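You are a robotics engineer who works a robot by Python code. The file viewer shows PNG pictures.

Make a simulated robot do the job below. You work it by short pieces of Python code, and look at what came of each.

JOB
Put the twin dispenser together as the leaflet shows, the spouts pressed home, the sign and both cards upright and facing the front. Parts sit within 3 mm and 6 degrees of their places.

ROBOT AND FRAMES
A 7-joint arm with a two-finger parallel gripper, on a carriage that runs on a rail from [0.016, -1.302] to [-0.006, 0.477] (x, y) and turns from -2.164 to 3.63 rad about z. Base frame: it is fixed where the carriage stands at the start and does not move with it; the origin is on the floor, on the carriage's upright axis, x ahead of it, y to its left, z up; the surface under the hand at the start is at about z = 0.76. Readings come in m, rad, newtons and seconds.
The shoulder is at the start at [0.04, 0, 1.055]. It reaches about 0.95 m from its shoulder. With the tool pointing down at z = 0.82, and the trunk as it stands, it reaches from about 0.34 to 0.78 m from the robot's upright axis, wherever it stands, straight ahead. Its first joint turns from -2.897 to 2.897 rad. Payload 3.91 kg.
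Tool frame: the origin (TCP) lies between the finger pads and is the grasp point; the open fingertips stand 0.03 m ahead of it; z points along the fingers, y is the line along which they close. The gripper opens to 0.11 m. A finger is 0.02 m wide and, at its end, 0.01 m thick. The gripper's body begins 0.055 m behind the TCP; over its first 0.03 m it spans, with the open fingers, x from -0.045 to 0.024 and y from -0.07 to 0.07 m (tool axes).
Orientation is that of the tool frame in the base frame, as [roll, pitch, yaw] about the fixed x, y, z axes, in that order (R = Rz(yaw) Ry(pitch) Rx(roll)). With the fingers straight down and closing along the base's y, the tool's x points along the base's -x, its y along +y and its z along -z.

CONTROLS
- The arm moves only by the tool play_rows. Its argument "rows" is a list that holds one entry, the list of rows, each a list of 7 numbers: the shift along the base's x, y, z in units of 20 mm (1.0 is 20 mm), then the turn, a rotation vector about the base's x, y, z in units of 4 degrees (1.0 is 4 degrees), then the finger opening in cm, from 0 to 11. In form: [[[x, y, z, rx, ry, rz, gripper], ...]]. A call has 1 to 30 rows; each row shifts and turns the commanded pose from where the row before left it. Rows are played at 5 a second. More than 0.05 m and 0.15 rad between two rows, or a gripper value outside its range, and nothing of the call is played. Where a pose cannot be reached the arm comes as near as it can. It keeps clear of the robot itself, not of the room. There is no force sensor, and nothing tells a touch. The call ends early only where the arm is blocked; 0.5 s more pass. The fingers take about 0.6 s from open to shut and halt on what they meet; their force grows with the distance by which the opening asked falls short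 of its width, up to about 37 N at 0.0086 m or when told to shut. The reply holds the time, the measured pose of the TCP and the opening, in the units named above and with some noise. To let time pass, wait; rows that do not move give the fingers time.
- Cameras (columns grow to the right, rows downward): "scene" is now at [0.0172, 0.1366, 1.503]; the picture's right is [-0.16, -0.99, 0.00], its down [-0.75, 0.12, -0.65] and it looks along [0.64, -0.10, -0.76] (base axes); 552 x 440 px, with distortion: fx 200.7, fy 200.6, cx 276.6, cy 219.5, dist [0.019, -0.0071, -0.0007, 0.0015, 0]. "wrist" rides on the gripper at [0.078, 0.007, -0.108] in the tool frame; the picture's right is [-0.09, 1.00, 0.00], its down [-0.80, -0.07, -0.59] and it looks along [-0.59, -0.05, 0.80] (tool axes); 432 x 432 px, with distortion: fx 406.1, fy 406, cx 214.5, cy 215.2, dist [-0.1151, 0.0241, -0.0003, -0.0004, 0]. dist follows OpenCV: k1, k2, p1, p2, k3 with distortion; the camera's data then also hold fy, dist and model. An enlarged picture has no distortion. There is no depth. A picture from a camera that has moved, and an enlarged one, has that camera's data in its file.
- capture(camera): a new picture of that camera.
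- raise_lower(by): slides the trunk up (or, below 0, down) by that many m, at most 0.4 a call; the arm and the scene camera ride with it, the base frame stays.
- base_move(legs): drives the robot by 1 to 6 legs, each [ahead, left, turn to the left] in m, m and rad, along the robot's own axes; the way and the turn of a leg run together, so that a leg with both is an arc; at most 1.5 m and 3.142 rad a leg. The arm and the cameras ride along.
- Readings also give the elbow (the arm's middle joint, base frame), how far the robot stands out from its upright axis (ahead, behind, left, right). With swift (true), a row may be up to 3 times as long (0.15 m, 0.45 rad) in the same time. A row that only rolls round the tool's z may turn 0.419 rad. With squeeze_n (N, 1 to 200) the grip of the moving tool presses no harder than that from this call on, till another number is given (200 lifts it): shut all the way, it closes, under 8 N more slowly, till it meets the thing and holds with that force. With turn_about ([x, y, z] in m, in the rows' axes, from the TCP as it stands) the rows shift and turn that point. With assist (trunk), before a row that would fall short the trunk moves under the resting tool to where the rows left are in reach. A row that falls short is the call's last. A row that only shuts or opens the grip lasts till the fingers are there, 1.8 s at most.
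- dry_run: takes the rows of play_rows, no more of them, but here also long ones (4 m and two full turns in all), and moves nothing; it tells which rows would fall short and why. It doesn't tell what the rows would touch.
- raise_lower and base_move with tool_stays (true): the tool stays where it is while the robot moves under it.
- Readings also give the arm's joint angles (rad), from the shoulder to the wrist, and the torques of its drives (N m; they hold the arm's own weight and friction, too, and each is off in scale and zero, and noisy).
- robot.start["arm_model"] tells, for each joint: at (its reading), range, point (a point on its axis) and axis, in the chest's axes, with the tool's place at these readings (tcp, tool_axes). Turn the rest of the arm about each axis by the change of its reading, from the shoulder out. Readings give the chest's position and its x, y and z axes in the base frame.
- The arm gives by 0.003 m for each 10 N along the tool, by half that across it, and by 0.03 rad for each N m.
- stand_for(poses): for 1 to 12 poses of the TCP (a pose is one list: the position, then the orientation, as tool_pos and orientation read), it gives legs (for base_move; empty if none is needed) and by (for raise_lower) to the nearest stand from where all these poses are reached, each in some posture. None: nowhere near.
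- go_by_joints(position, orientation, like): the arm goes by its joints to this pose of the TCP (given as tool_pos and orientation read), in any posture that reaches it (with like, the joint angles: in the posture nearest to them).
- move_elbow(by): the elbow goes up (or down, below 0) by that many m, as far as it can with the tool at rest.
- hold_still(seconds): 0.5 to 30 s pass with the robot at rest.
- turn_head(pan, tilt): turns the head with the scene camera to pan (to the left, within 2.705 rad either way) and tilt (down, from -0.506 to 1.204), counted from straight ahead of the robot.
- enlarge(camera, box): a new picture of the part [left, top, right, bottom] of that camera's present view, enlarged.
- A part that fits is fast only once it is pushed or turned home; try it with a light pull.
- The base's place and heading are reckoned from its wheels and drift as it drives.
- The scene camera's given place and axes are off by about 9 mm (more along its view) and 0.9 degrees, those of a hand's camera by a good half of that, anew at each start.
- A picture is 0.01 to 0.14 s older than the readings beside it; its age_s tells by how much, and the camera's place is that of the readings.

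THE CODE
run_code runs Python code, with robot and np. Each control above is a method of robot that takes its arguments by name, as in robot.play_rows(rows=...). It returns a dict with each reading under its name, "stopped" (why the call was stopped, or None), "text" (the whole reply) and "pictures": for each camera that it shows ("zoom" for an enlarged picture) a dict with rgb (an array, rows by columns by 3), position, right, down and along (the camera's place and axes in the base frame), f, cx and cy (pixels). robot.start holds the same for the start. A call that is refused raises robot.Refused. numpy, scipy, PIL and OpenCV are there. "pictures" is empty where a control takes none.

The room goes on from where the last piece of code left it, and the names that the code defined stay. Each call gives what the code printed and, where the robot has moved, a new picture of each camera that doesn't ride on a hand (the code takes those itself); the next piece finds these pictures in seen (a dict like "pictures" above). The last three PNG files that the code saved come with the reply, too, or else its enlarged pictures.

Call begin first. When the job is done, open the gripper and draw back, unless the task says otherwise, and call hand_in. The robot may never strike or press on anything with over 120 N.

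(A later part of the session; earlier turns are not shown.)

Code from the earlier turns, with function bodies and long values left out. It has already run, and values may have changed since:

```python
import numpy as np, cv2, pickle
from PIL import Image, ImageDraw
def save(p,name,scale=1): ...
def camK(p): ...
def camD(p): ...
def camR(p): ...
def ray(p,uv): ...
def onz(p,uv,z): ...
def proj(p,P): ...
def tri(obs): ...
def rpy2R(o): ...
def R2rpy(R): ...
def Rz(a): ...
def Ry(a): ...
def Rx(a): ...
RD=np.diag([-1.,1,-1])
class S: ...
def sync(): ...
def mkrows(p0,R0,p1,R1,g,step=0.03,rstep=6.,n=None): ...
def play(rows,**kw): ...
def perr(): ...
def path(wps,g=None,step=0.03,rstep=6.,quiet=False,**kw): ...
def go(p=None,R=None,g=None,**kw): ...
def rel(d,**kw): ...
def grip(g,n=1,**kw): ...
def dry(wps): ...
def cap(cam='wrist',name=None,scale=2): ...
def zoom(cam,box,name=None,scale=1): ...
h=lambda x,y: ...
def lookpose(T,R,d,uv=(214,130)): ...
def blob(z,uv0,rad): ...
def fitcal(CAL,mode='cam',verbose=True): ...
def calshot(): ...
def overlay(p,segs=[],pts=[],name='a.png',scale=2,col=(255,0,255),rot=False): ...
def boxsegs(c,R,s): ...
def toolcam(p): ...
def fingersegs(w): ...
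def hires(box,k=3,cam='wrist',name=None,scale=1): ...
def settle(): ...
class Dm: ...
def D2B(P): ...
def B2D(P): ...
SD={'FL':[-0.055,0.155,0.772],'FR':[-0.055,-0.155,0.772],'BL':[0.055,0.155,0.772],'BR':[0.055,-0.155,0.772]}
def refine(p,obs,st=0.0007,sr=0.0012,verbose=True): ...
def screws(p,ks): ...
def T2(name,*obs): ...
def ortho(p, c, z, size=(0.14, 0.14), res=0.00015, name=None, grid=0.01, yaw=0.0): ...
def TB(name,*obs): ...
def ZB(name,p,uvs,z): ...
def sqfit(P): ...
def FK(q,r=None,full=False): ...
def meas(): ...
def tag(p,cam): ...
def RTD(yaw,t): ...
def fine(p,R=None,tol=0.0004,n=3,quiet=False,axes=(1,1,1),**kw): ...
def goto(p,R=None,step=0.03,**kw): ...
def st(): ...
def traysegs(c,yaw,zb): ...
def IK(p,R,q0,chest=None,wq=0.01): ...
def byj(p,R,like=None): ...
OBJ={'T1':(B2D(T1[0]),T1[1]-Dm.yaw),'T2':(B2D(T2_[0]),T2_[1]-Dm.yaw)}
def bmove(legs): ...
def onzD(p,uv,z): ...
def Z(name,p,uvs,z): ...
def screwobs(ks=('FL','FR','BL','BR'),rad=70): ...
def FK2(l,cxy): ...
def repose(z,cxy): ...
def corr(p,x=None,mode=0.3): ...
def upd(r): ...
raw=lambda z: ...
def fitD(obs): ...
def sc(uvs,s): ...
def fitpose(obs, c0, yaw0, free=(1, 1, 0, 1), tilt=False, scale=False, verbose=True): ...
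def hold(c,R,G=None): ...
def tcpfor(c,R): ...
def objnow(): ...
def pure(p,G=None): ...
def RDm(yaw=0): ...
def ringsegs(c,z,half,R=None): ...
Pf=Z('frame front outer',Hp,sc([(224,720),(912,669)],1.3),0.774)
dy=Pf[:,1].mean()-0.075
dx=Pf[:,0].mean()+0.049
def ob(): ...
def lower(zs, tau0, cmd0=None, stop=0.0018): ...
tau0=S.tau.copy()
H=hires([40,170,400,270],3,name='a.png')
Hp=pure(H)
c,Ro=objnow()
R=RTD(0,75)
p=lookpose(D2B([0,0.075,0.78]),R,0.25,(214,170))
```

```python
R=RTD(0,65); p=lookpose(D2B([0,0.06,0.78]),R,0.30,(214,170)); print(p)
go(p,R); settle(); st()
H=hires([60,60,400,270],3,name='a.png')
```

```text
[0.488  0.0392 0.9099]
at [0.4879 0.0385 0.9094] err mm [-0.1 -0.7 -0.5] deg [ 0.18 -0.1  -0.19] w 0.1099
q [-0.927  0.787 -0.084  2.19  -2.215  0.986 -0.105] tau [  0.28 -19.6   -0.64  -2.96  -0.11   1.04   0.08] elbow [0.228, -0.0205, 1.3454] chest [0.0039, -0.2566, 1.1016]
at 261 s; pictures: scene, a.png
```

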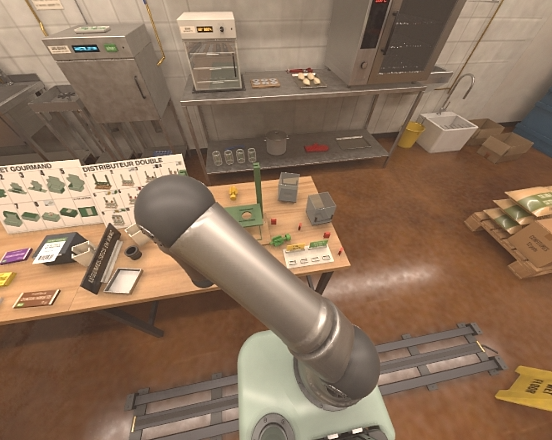

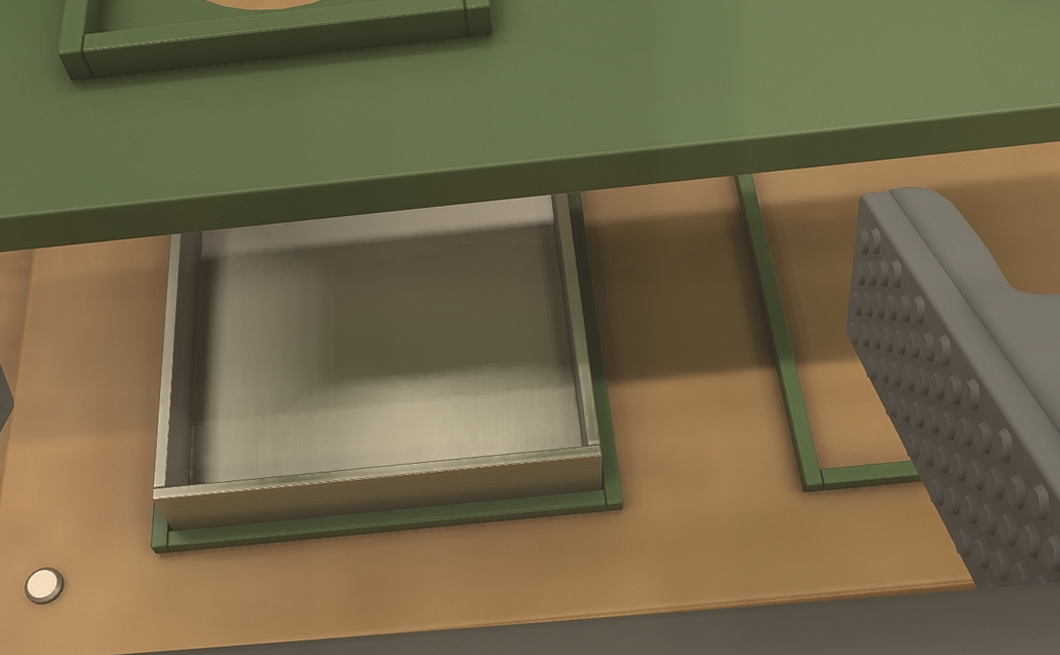

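```python
fitpose([(H,(-0.049,0.049,0.018),(153,498)),(H,(-0.049,-0.049,0.018),(602,455))],D2B([0.005,0.075,0.77]),Dm.yaw,free=(1,1,1,1))
path([([0.42,0.10,0.97],RTD(0,45)),([0.38,0.27,0.97],None)]); st()
s=cap('scene'); uv=proj(s,D2B([0,0,0.78])); zoom('scene',[uv[0]-46,uv[1]-37,uv[0]+46,uv[1]+37],'a.png',2)
def bmove(legs):
    c0=np.array(S.r['chest position'])
    r=robot.base_move(legs=legs); r2=robot.hold_still(seconds=0.5)
    a=np.array([r['chest position'],r2['chest position']])[:,:2].mean(0)
    S.cxy=a; p,R=FK2(r2,a); S.cxy=a+(np.array(r2['tool_pos'])-p)[:2]/3
    upd(r2); sync(); print(r['stopped'],r2['robot x, y, heading'],r['chest position'],r2['chest position'],S.cxy,S.p); return r
bmove([[0,0.18,0]])
```

```text
pose [597.9  59.9 775.3] rpy [0.   0.   0.62] scale 1.0 res [ 0.  0. -0. -0.]
at [0.379  0.2697 0.9714] err mm [-1.  -0.3  1.4] deg [ 0.08 -0.01 -0.13] w 0.1099
q [-1.11   0.757  0.159  1.642 -1.239  0.897 -1.023] tau [  0.54 -23.01   1.03  -6.46  -0.65   0.38   0.13] elbow [0.1677, 0.0037, 1.3533] chest [0.004, -0.2568, 1.1016]
None [0.0005, -0.0765, 0.002] [0.0009, -0.075, 1.1015] [0.0006, -0.0734, 1.1023] [ 0.0006 -0.0748] [0.3761 0.4518 0.9714]
at 266 s; pictures: scene, a.png
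```

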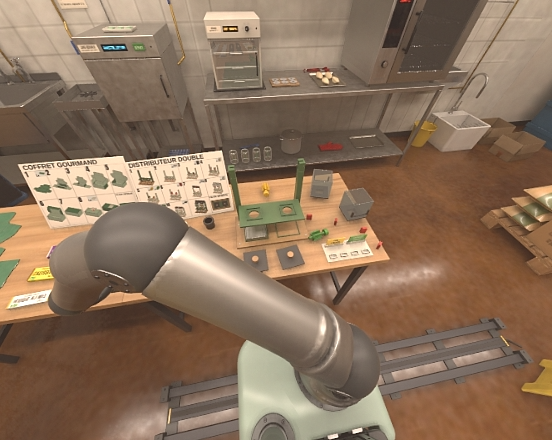

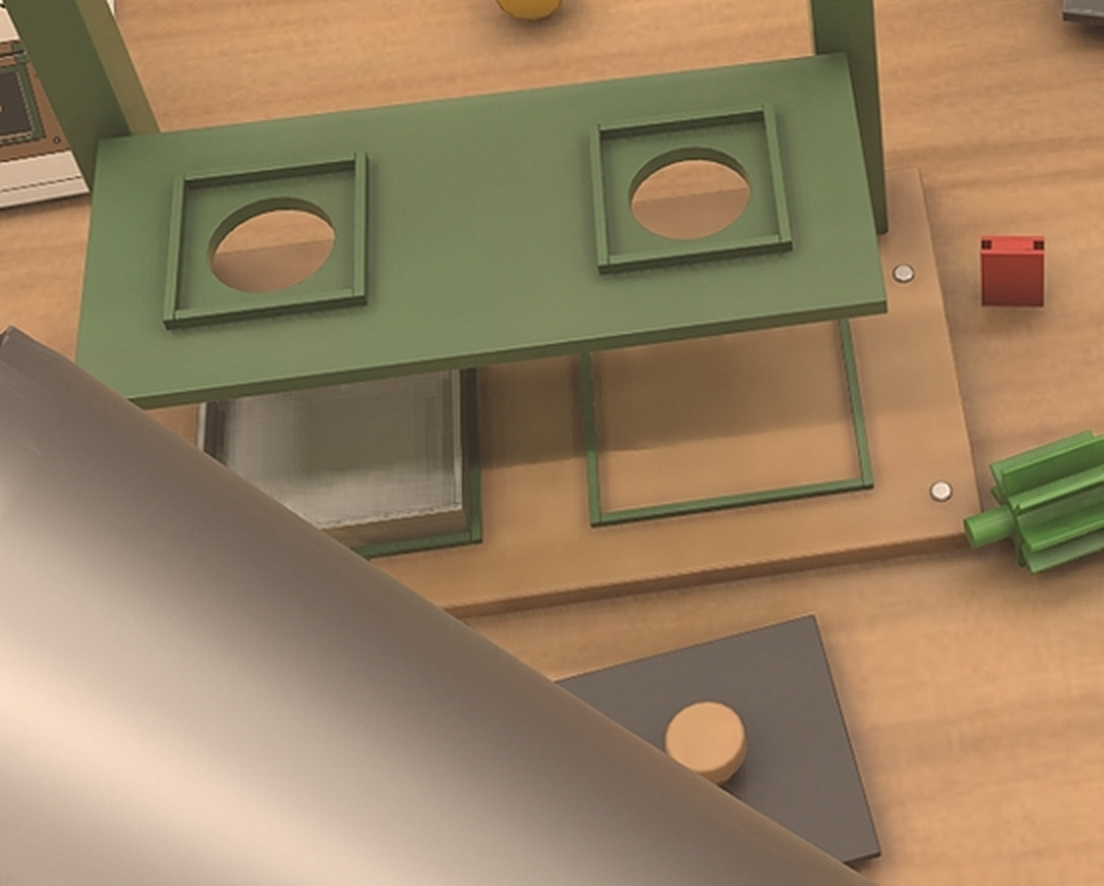

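```python
c2=D2B(OBJ['T2'][0])+[0.001,-0.001,0]; y2=OBJ['T2'][1]+Dm.yaw
Rg=RTD(y2,45); pg=np.r_[c2[:2],0.7943+Dm.o[2]]+Rz(y2)@[-0.04,0,0]
path([([pg[0],pg[1],0.97],Rg)]); goto(pg+[0,0,0.09],Rg); st()
H=hires([0,0,432,270],2); overlay(H,traysegs(c2,y2,0.76+Dm.o[2]),name='a.png',scale=1.3);
```

```text
at [0.3999 0.4253 0.9685] err mm [-0.3 -2.5 -1.5] deg [-0.06  0.14 -0.01] w 0.1099
fine err [-0.89  0.76 -1.41] [-0.05  0.02  0.07] cmd off [-0.2  2.3 -0.3] w 0.1099
q [-1.115  0.948  0.101  1.553 -1.208  0.932 -0.848] tau [  0.08 -24.08   0.62  -5.71  -0.59   0.6    0.13] elbow [0.1823, 0.2232, 1.2925] chest [0.0005, -0.0733, 1.1023]
at 270 s; pictures: scene, a.png
```

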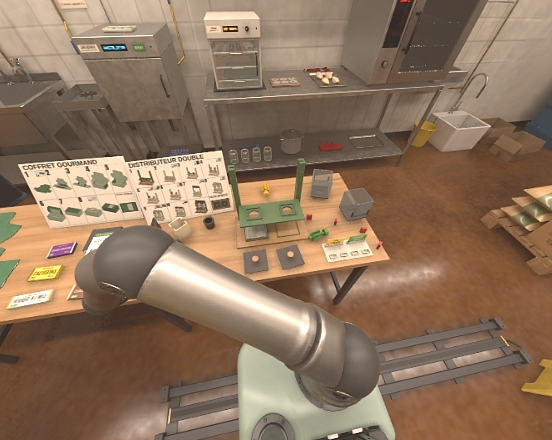

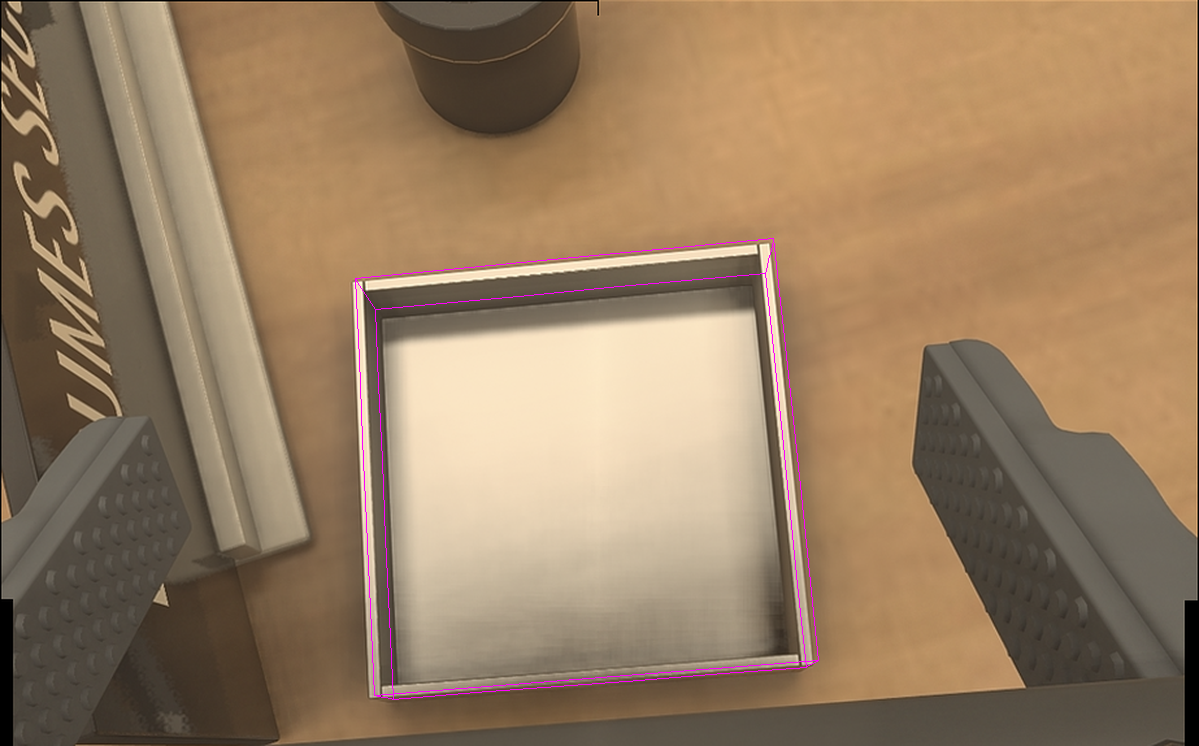

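```python
a=0.0495
cT,RT=fitpose([(H,(a,a,0.018),sc((353,282),1.3)),(H,(-a,a,0.018),sc((369,698),1.3)),(H,(-a,-a,0.018),sc((812,664),1.3)),(H,(a,-a,0.018),sc((770,242),1.3))],[*c2[:2],0.76+Dm.o[2]],y2,scale=True)
for n,uv,z in (('sign bottom front',(279,739),0.765),('stand corner',(311,541),0.764),('sign face near',(236,562),0.765),('sign top',(30,470),0.85)):
    X=onz(H,sc(uv,1.3),z); print(n,X,RT.T@(X-cT))
```

```text
pose [438.9 420.6 760.9] rpy [  0.     0.   -12.35] scale 0.9973 res [-0.16 -0.16  0.1  -0.09  0.13  0.05 -0.09  0.2 ]
sign bottom front [0.3997 0.506  0.765 ] [-0.0566  0.0751  0.0041]
stand corner [0.444  0.4871 0.764 ] [-0.0092  0.0661  0.0031]
sign face near [0.4441 0.5059 0.765 ] [-0.0131  0.0844  0.0041]
sign top [0.4446 0.5065 0.85  ] [-0.0128  0.0851  0.0891]
at 270 s; pictures: none, as the robot has not moved
```

```python
y2=np.degrees(R2rpy(RT)[2]); Rg=RTD(y2,45); pg=np.r_[cT[:2],0.7950+Dm.o[2]]+Rz(y2)@[-0.042,-0.002,0]
goto(pg+[0,0,0.05],Rg,step=0.01); cap('wrist','b.png')
go(pg+[0,0,0.02],step=0.008,quiet=True); goto(pg,Rg,step=0.006)
grip(0.0,squeeze_n=30); settle(); print(S.w)
H0=hires([0,0,432,270],2); G0=(S.p.copy(),S.R.copy())
path([(S.cp+[0,0,0.006],None,0.006),(S.cp+Rz(y2)@[0,-0.02,0.02],None,0.01)]); settle()
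H=hires([0,0,432,270],2,name='a.png',scale=1.3); print(S.w)
```

```text
fine err [-0.99  0.88  0.33] [-0.03  0.07  0.2 ] cmd off [-0.6  1.7  1.1] w 0.1099
fine err [ 0.47 -0.53 -0.06] [-0.15  0.11 -0.3 ] cmd off [-0.5  1.5  0.9] w 0.1099
grip 0.0994
0.0994
at [0.3929 0.4058 0.8164] err mm [ 0.2 -3.7 -0.4] deg [-0.04  0.26 -0.25] w 0.0994
0.0994
at 281 s; pictures: scene, b.png, a.png
```

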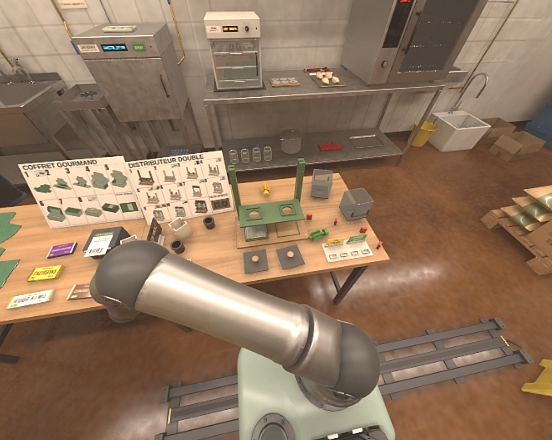

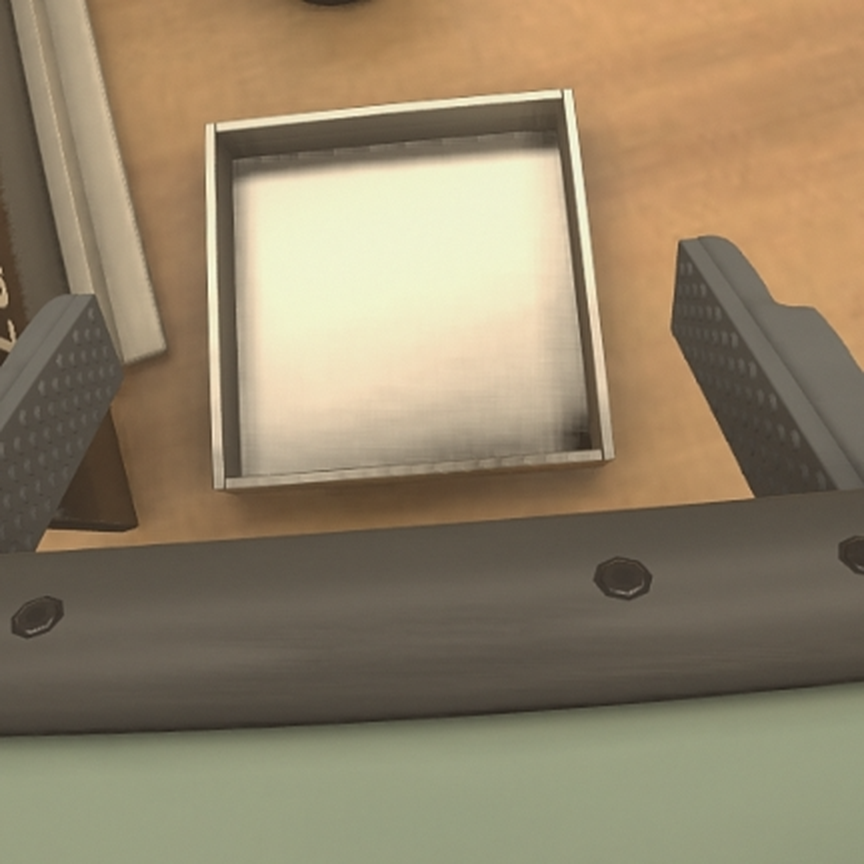

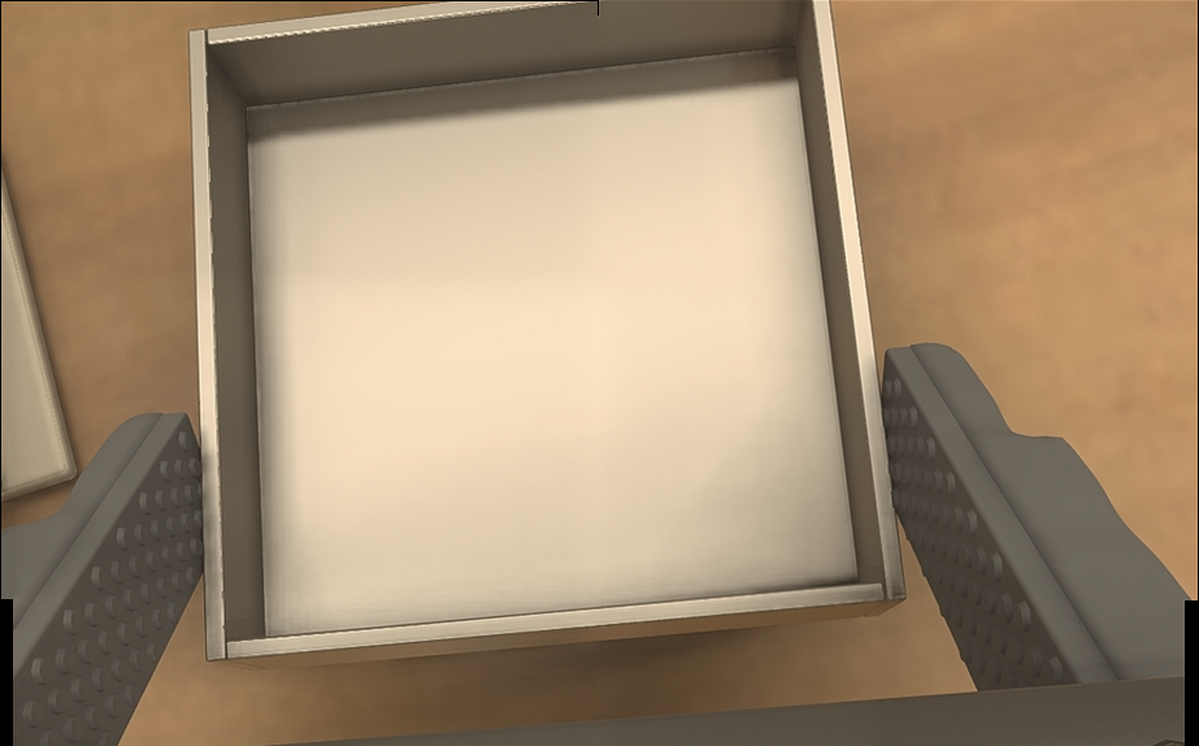

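```python
H0p=pure(H0)
cT,RT=fitpose([(H0p,(a,a,0.018),sc((189,31),1.3)),(H0p,(-a,a,0.018),sc((207,660),1.3)),(H0p,(-a,-a,0.018),sc((905,599),1.3))],cT,y2,scale=True)
hold(cT,RT,G0)
path([tcpfor([0.435,0.37,0.85],RT),tcpfor([0.435,0.25,0.85],RDm())]); st()
bmove([[0,-0.33,0]]); st()
goto(*tcpfor(D2B([-0.115,-0.075,0.82]),RDm())); st()
H=hires([0,0,432,270],2)
overlay(H,ringsegs((0.005,0.075),0.774,(0.0543,0.0543))+ringsegs((0.005,-0.075),0.774,(0.0543,0.0543)),[D2B(SD['FR'])],name='a.png',scale=1.3);
```

```text
pose [438.7 419.2 760.9] rpy [  0.     0.   -12.25] scale 0.9954 res [ 0.01 -0.02  0.01  0.03 -0.02 -0.01]
in hand [ 5.3 -0.4 54.9]
at [0.3908 0.2469 0.8847] err mm [-1.7 -2.4 -0.3] deg [-0.02  0.12 -0.05] w 0.0994
q [-1.065  0.681 -0.072  2.25  -1.939  0.646 -0.258] tau [  0.05 -18.21  -0.47  -3.58  -0.09   1.12   0.05] elbow [0.1736, 0.16, 1.3745] chest [0.0005, -0.0731, 1.1023]
None [0.0012, -0.4196, -0.003] [0.0053, -0.4171, 1.1014] [0.0064, -0.4188, 1.1021] [ 0.0056 -0.4183] [ 0.3967 -0.0969  0.8846]
q [-1.065  0.682 -0.072  2.248 -1.936  0.646 -0.26 ] tau [  0.26 -18.49  -0.38  -3.24  -0.21   1.03   0.11] elbow [0.1778, -0.1855, 1.3735] chest [0.0064, -0.4188, 1.1021]
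fine err [ 0.02 -1.02 -0.48] [-0.07 -0.21 -0.33] cmd off [-0.3 -1.9 -0.5] w 0.0994
q [-0.997  0.789 -0.087  2.142 -2.026  0.625 -0.232] tau [ -0.16 -19.76  -1.    -3.56  -0.08   1.1    0.07] elbow [0.2079, -0.1718, 1.3435] chest [0.0063, -0.4188, 1.1021]
at 289 s; pictures: scene, a.png
```

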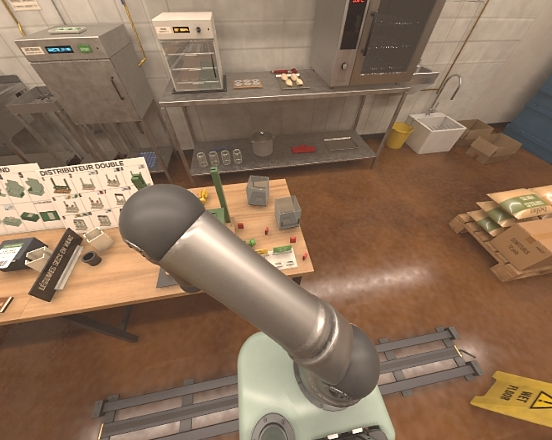

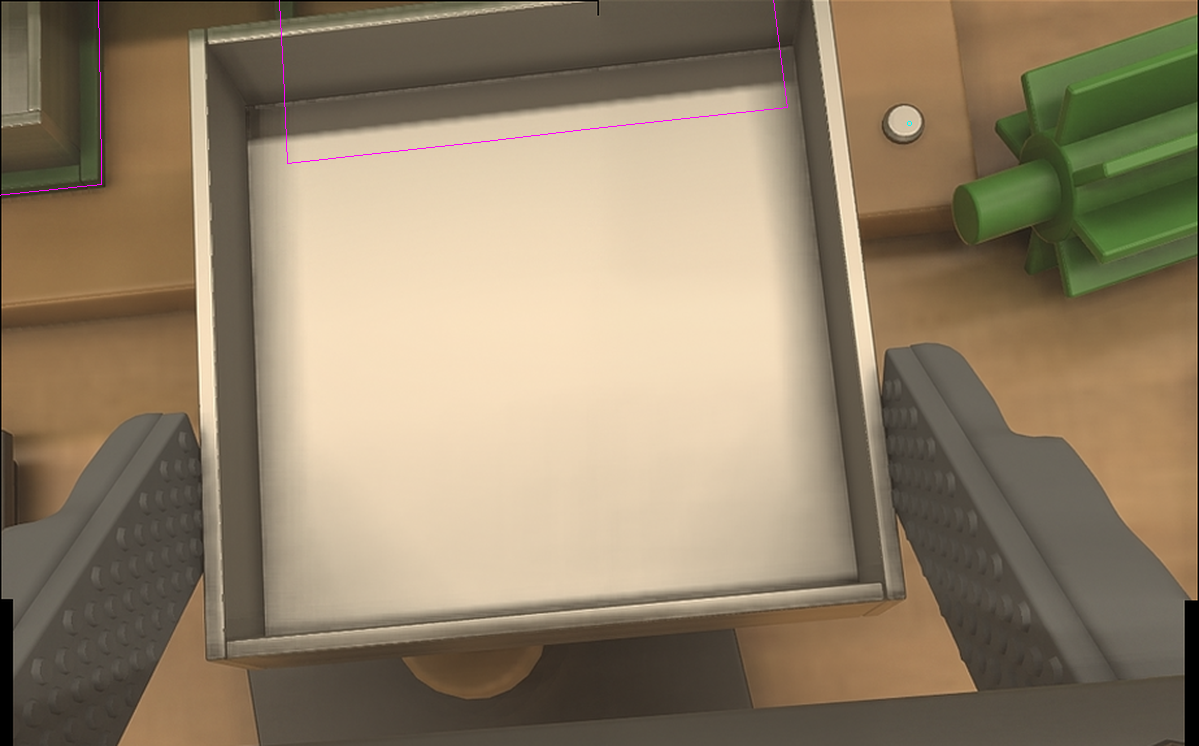

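```python
path([tcpfor(D2B([-0.065,-0.075,0.812]),RDm()),tcpfor(D2B([-0.045,-0.075,0.80]),RDm()),tcpfor(D2B([-0.01,-0.075,0.783]),RDm())],step=0.015)
goto(*tcpfor(D2B([0.0045,-0.075,0.777]),RDm()),step=0.008); st()
H=hires([40,170,400,270],3); print(ob())
overlay(H,ringsegs((0.005,-0.075),0.774,(0.0543,0.0543)),name='a.png',scale=1); save(H,'b.png')
```

```text
at [ 0.5441 -0.0891  0.8165] err mm [ 0.   1.8 -2.4] deg [-0.07 -0.1  -0.29] w 0.0994
fine err [ 1.44 -0.22  0.02] [-0.15 -0.08  0.16] cmd off [-0.4 -0.4  0.5] w 0.0994
q [-0.843  0.983 -0.147  1.822 -2.105  0.475 -0.326] tau [  0.55 -23.94  -1.06  -4.26  -0.24   1.01   0.15] elbow [0.2745, -0.1683, 1.2788] chest [0.0069, -0.4186, 1.1033]
[  6.  -75.2 777.1]
at 294 s; pictures: scene, a.png, b.png
```

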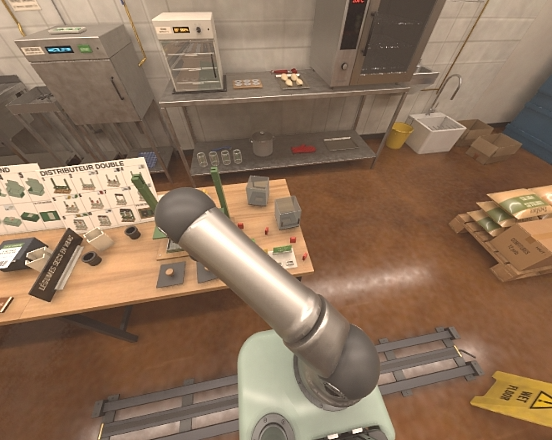

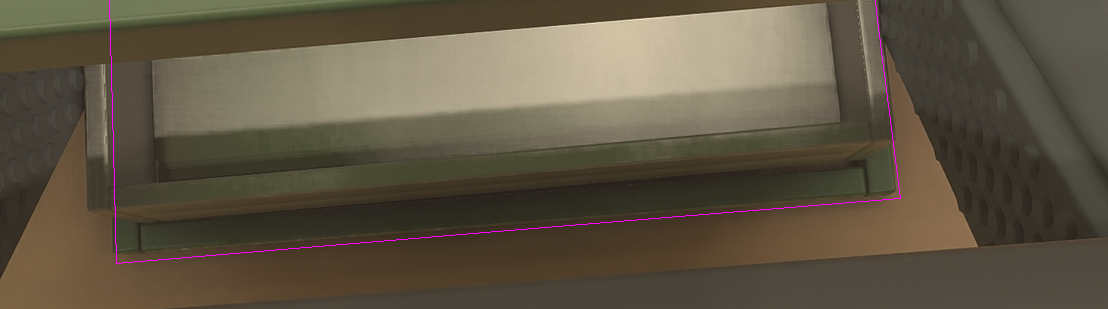

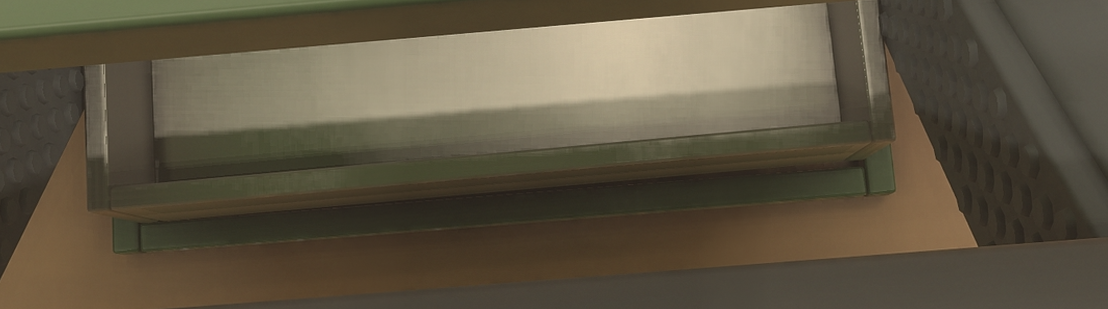

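```python
Pf=Z('frame front outer',pure(H),[(113,253),(895,192)],0.774); m=Pf.mean(0); yw=np.degrees(np.arctan2(-(Pf[0,0]-Pf[1,0]),Pf[0,1]-Pf[1,1])); print(m,yw)
p,R=tcpfor(D2B([m[0]+0.0540,m[1],0.7765]),RDm(yw)); fine(p,R); tau0=S.tau.copy()
lower([0.7745,0.773,0.7715,0.770,0.769],tau0)
H=hires([40,170,400,270],3,name='a.png')
```

```text
frame front outer [[-47.2, -20.6], [-47.8, -129.2]]
[-0.0475 -0.0749  0.774 ] -0.28133612890814486
fine err [-0.35  1.61  0.67] [-0.1  -0.24  0.03] cmd off [-0.9 -0.1  1.1] w 0.0994
want 774.5 obj [  7.3 -74.8 775.4] lag 0.8 rot [-0.1  -0.09 -0.03] dtau [-0.1  0.6  0.2  0.3  0.1 -0.2 -0.1]
want 773.0 obj [  6.8 -73.9 775.3] lag 2.2 rot [ 0.21 -0.2  -0.01] dtau [-0.6  2.6  1.4  1.2  0.  -0.9 -0.2]
at 298 s; pictures: scene, a.png
```

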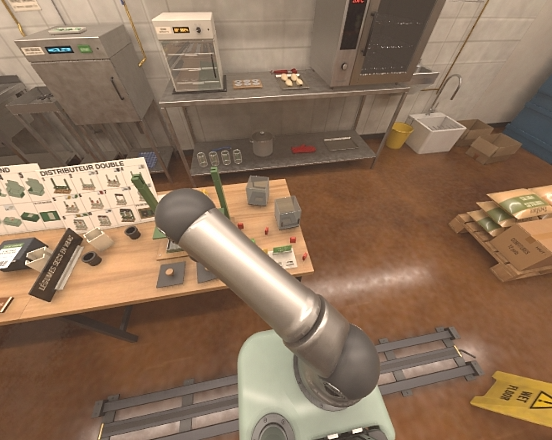

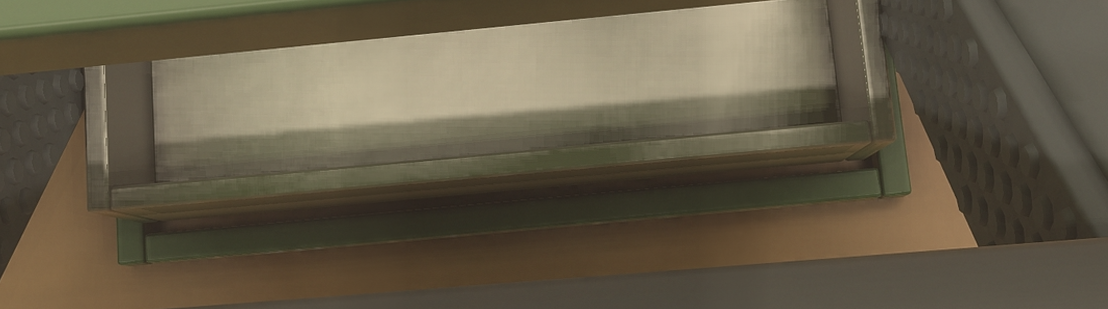

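```python
Pf=Z('frame front outer',pure(H),[(119,264),(911,193)],0.7753); m=Pf.mean(0); print(m,ob())
tgt=np.array([m[0]+0.0538,m[1]]); e=tgt-B2D(objnow()[0])[:2]; print(e)
rel([0,0,0.001],quiet=True)
for i in range(4):
    e=tgt-B2D(objnow()[0])[:2]
    rel(np.r_[np.clip(e,-0.001,0.001),0],quiet=True); settle(); print(ob(),np.round(perr()[0],1),np.round(perr()[1],2),np.round(S.tau-tau0,1))
    if np.abs(tgt-B2D(objnow()[0])[:2]).max()<0.0004 or ob()[2]<774.3: break
H=hires([40,170,400,270],3,name='a.png')
```

```text
frame front outer [[-47.7, -20.9], [-48.0, -128.6]]
[-0.0478 -0.0747  0.7753] [  6.8 -73.9 775.3]
[-0.0009 -0.0008]
[  6.7 -73.4 775.5] [1.3 2.3 1. ] [ 0.25 -0.14  0.07] [ 0.7  2.2  0.2  1.6  0.2 -0.5 -0.2]
[  4.1 -75.  771.7] [-0.3  1.8 -2.8] [-0.1   0.05  0.19] [ 1.6 -0.6 -0.5  0.9  0.2  0.1 -0. ]
at 300 s; pictures: scene, a.png
```

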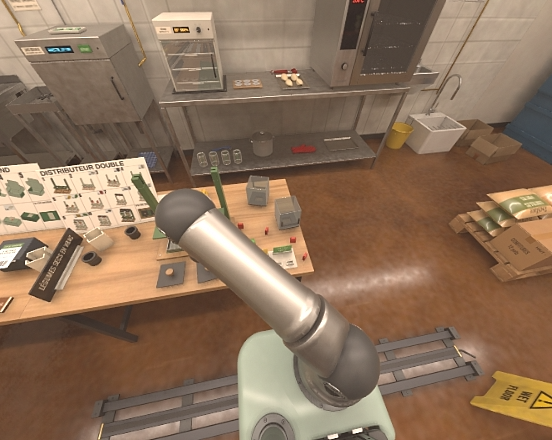

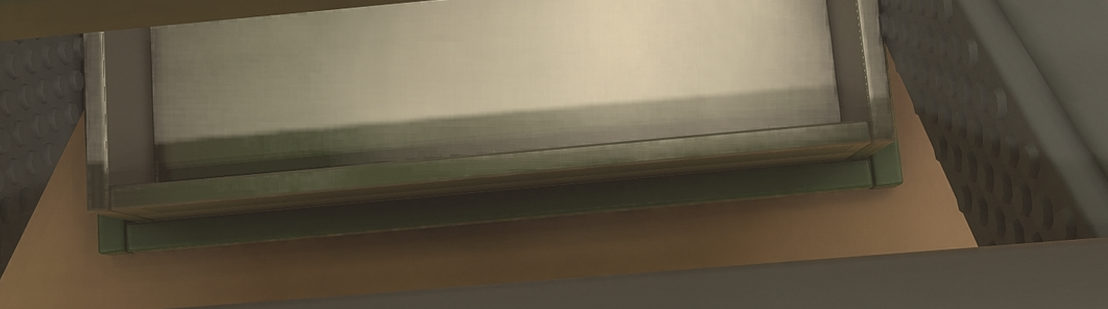

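```python
settle(); print(ob(),np.round(S.tau-tau0,1)); sync()
grip(0.11,squeeze_n=200); settle()
path([(S.cp+[0,0,0.005],None,0.005),(S.cp+[-0.035,0,0.022],None,0.01),(S.cp+[-0.11,0,0.08],None,0.02),([0.45,-0.05,1.05],RTD(0,30))]); st()
R=Ry(-35)@RD; p=lookpose(D2B([-0.02,0,0.78]),R,0.36,(214,120)); print(p)
q,e,el=IK(np.array([0.45,-0.05,1.05]),RD,[-0.7,0.4,0,1.8,0,1.0,0.7]); print(q,e,el)
byj([0.45,-0.05,1.05],RD,q)
dry([(p,R)])
```

```text
[  5.3 -75.5 772.9] [ 1.6 -0.6 -0.8  0.7  0.2  0.1 -0.1]
grip 0.1104
at [ 0.4494 -0.051   1.0508] err mm [-0.6 -1.   0.8] deg [ 0.04 -0.   -0.33] w 0.1104
q [-0.757  0.398  0.157  1.901 -0.808  0.663 -1.639] tau [  0.16 -17.31   0.68  -7.    -0.49  -0.06   0.14] elbow [0.1702, -0.286, 1.4347] chest [0.0067, -0.4184, 1.1029]
[ 0.3958 -0.0099  0.9265]
[-0.7373  0.5186  0.0059  1.612  -0.0033  1.0109  0.7428] 0.0 [ 0.2105 -0.2698  1.4142]
byj [0.4 0.4 0.1] [-0.05  0.14 -0.21]
q [-0.742  0.522 -0.003  1.604  0.003  1.018  0.74 ] tau [ -0.08 -19.46   0.78  -7.8    0.     0.13   0.07] elbow [0.2122, -0.2703, 1.4131] chest [0.0046, -0.4187, 1.1006]
every row is in reach
at 309 s; pictures: scene
```

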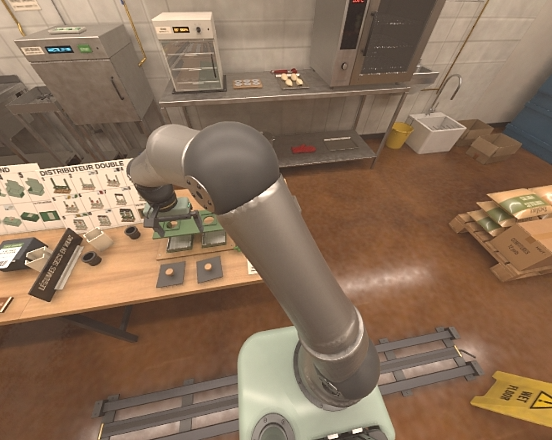

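```python
go(p,R); settle(); st()
H=hires([0,30,432,230],3)
im=overlay(H,sum([boxsegs(D2B([0.005,y,0.7724+0.009]),RDm(),[0.099,0.099,0.018]) for y in(0.075,-0.075)],[]),name=None,scale=1)
Image.fromarray(np.vstack([H['rgb'][::-1,::-1],np.array(im)[::-1,::-1]])).save('a.png')
```

```text
at [ 0.3964 -0.0081  0.9262] err mm [ 0.6  1.8 -0.4] deg [ 0.21  0.18 -0.05] w 0.1104
q [-1.531  0.733 -0.599  1.97  -0.572  0.29   1.649] tau [  0.45 -18.72  -3.45  -5.12  -0.17   0.14   0.06] elbow [0.0776, -0.14, 1.3612] chest [0.0046, -0.4186, 1.1006]
at 311 s; pictures: scene, a.png
```

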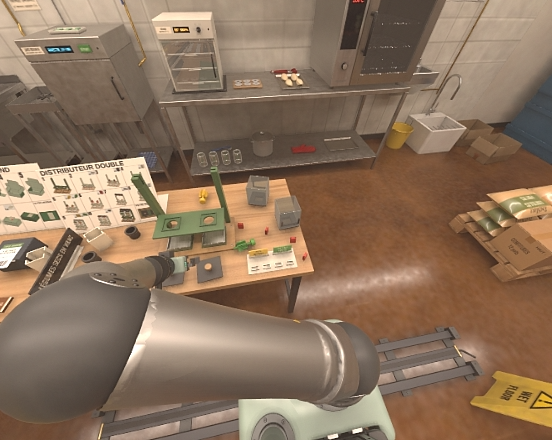

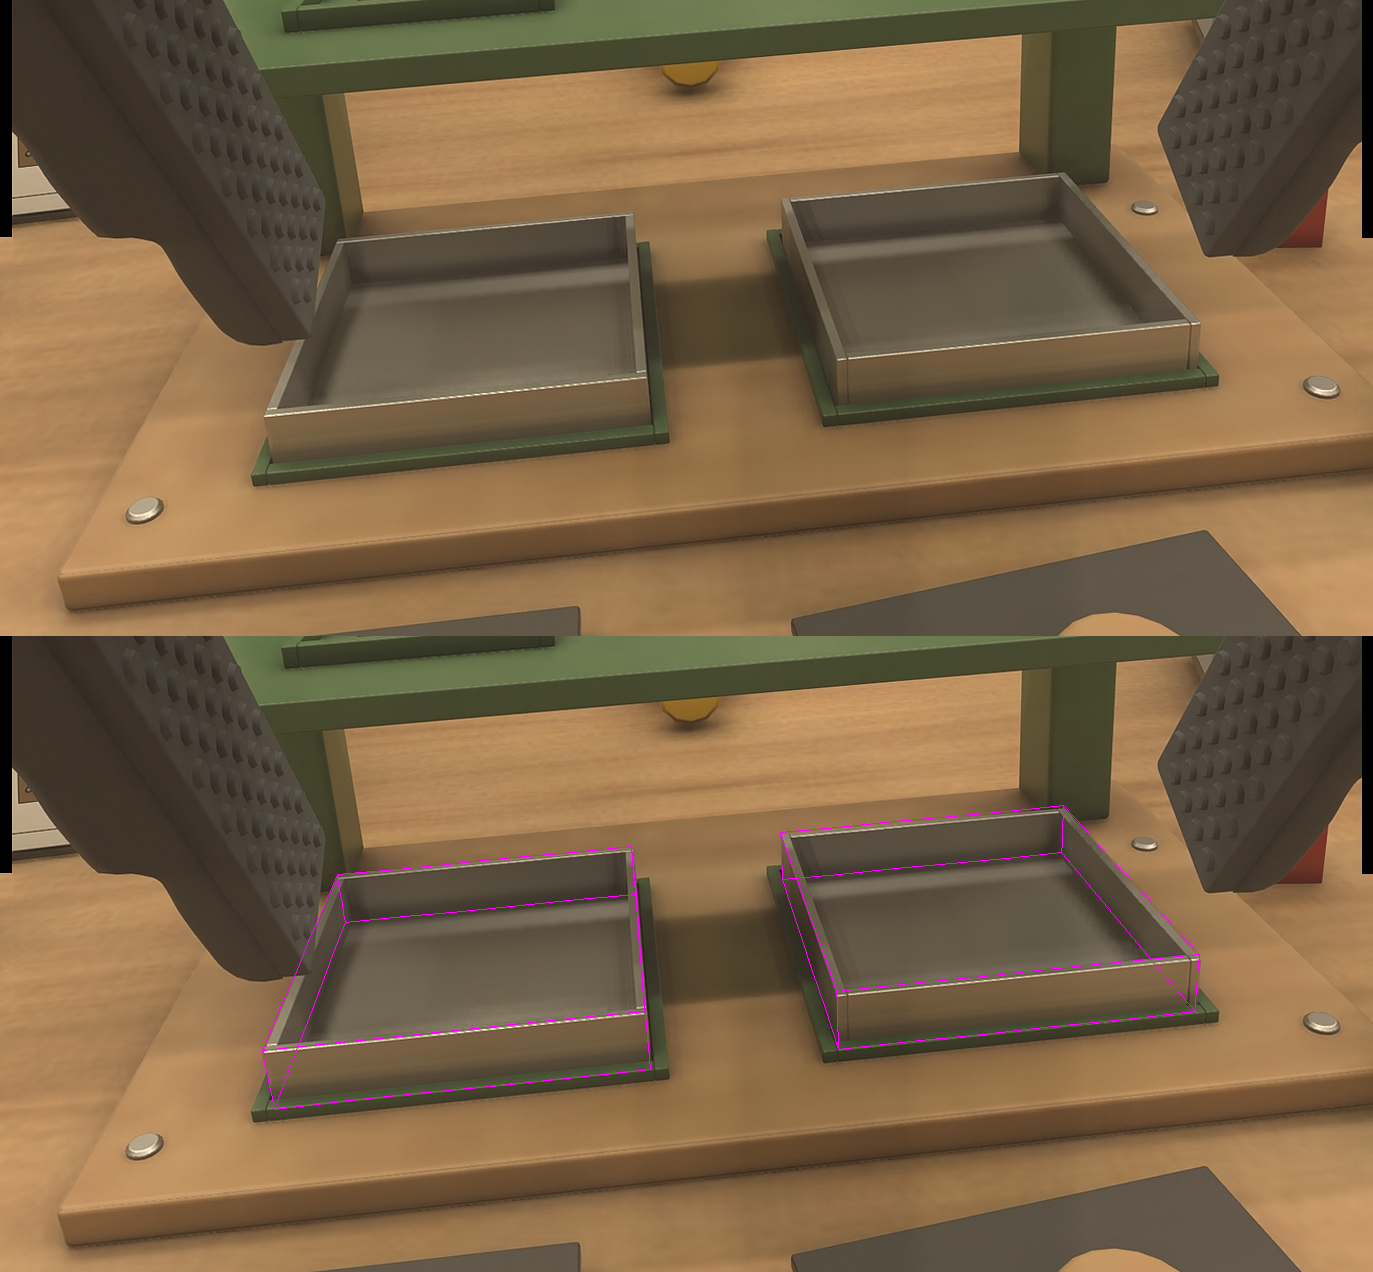

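```python
go([0.42,-0.1,1.08],RD,quiet=True)
def normal(p,R,j7=None):
    p=np.array(p,float); c=np.array(S.r['chest position']); j1=-np.arctan2(p[1]-c[1],p[0]-c[0]-0.04)
    yaw=np.arctan2(-R[1,0],-R[0,0]); q,e,el=IK(p,R,[j1,0.4,0,1.7,0,1.1,-j1-yaw if j7 is None else j7]); 
    assert e<1,(q,e)
    return byj(p,R,q)
normal([0.45,-0.40,1.12],RD)
bmove([[0,0.60,0]])
def localize(views=(('FL',8),('FL',-20),('FR',-20),('FR',8)),d=0.34):
    obs=[]
    for T,tilt in views:
        R=Ry(tilt)@RD; p=lookpose(D2B(SD[T]),R,d,(214,110)); go(p,R,quiet=True); settle(); obs+=screwobs(rad=90)
    fitD(obs); st(); return obs
obs=localize(); cap('wrist','a.png')
```

```text
byj [ 0.4  0.3 -0.3] [ 0.12 -0.2   0.07]
q [-0.051  0.101 -0.005  2.007  0.003  1.03   0.042] tau [ -0.06 -11.42   0.23  -7.83  -0.11   0.14   0.13] elbow [0.1219, -0.4156, 1.4801] chest [0.0059, -0.4165, 1.1023]
None [-0.003, 0.1925, 0.002] [-0.0025, 0.1921, 1.1018] [-0.0024, 0.1923, 1.1018] [-0.0023  0.1921] [0.4423 0.2114 1.1197]
FL [0.9 0.5] 7.2 True; BL [1.  0.2] 6.4 True; 
FL [-0.7  0.9] 6.7 True; BL [-3.2  1. ] 3.6 False; 
FR [-1.1  0.9] 6.8 True; BR [-3.5 -0.1] 3.4 False; 
FR [-0.1  0.1] 7.2 True; BR [-0.1 -0.3] 6.4 True; 
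D [ 0.5963 -0.0146 -0.0006  0.6277] was [ 0.5955 -0.0149  0.0009] 0.8148443429891948 rms 0.34345351551350123
q [ 0.696  0.806  0.14   1.307 -0.195  1.155 -0.504] tau [  0.35 -24.53   1.59  -7.11  -0.1    0.13   0.07] elbow [0.2708, 0.0034, 1.3369] chest [-0.0024, 0.1924, 1.1018]
at 328 s; pictures: scene, a.png
```

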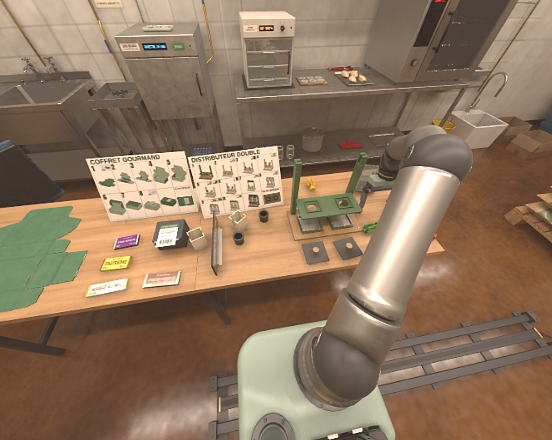

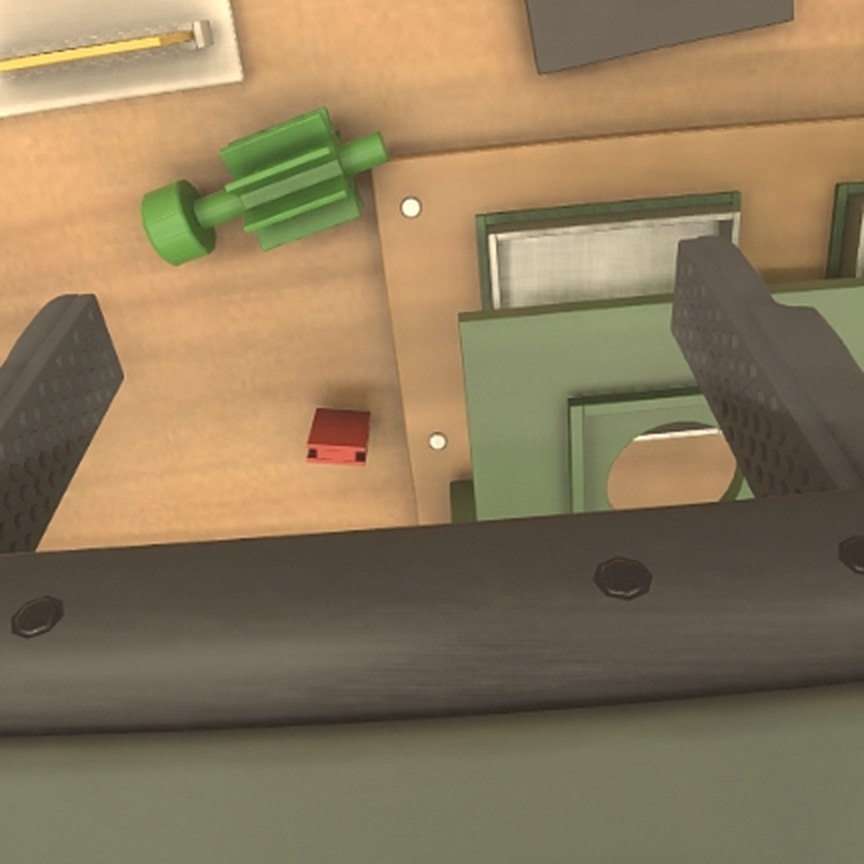

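```python
path([([0.50,0.0,1.02],RD),([0.50,0.3,1.02],RD)],quiet=True)
R=Ry(5)@RD; p=lookpose([0.61,0.36,0.80],R,0.29,(214,130)); print(p); go(p,R); settle()
C1=hires([20,0,420,260],3,name='a.png')
R=Ry(-30)@RD; p=lookpose([0.61,0.36,0.79],R,0.29,(214,130)); print(p); go(p,R); settle()
C2=hires([20,0,420,260],3,name='b.png'); st()
```

```text
[0.5814 0.3633 0.9584]
at [0.5809 0.3607 0.9591] err mm [-0.6 -2.6  0.7] deg [ 0.17  0.15 -0.17] w 0.1104
[0.4957 0.3633 0.9034]
at [0.4954 0.3626 0.904 ] err mm [-0.3 -0.7  0.6] deg [0.16 0.24 0.06] w 0.1104
q [-0.922  0.632 -0.548  2.225 -0.506 -0.119  1.052] tau [  0.43 -16.46  -2.37  -4.38   0.05  -0.16   0.07] elbow [0.2047, 0.3783, 1.3924] chest [-0.0024, 0.1924, 1.1015]
at 336 s; pictures: scene, a.png, b.png
```

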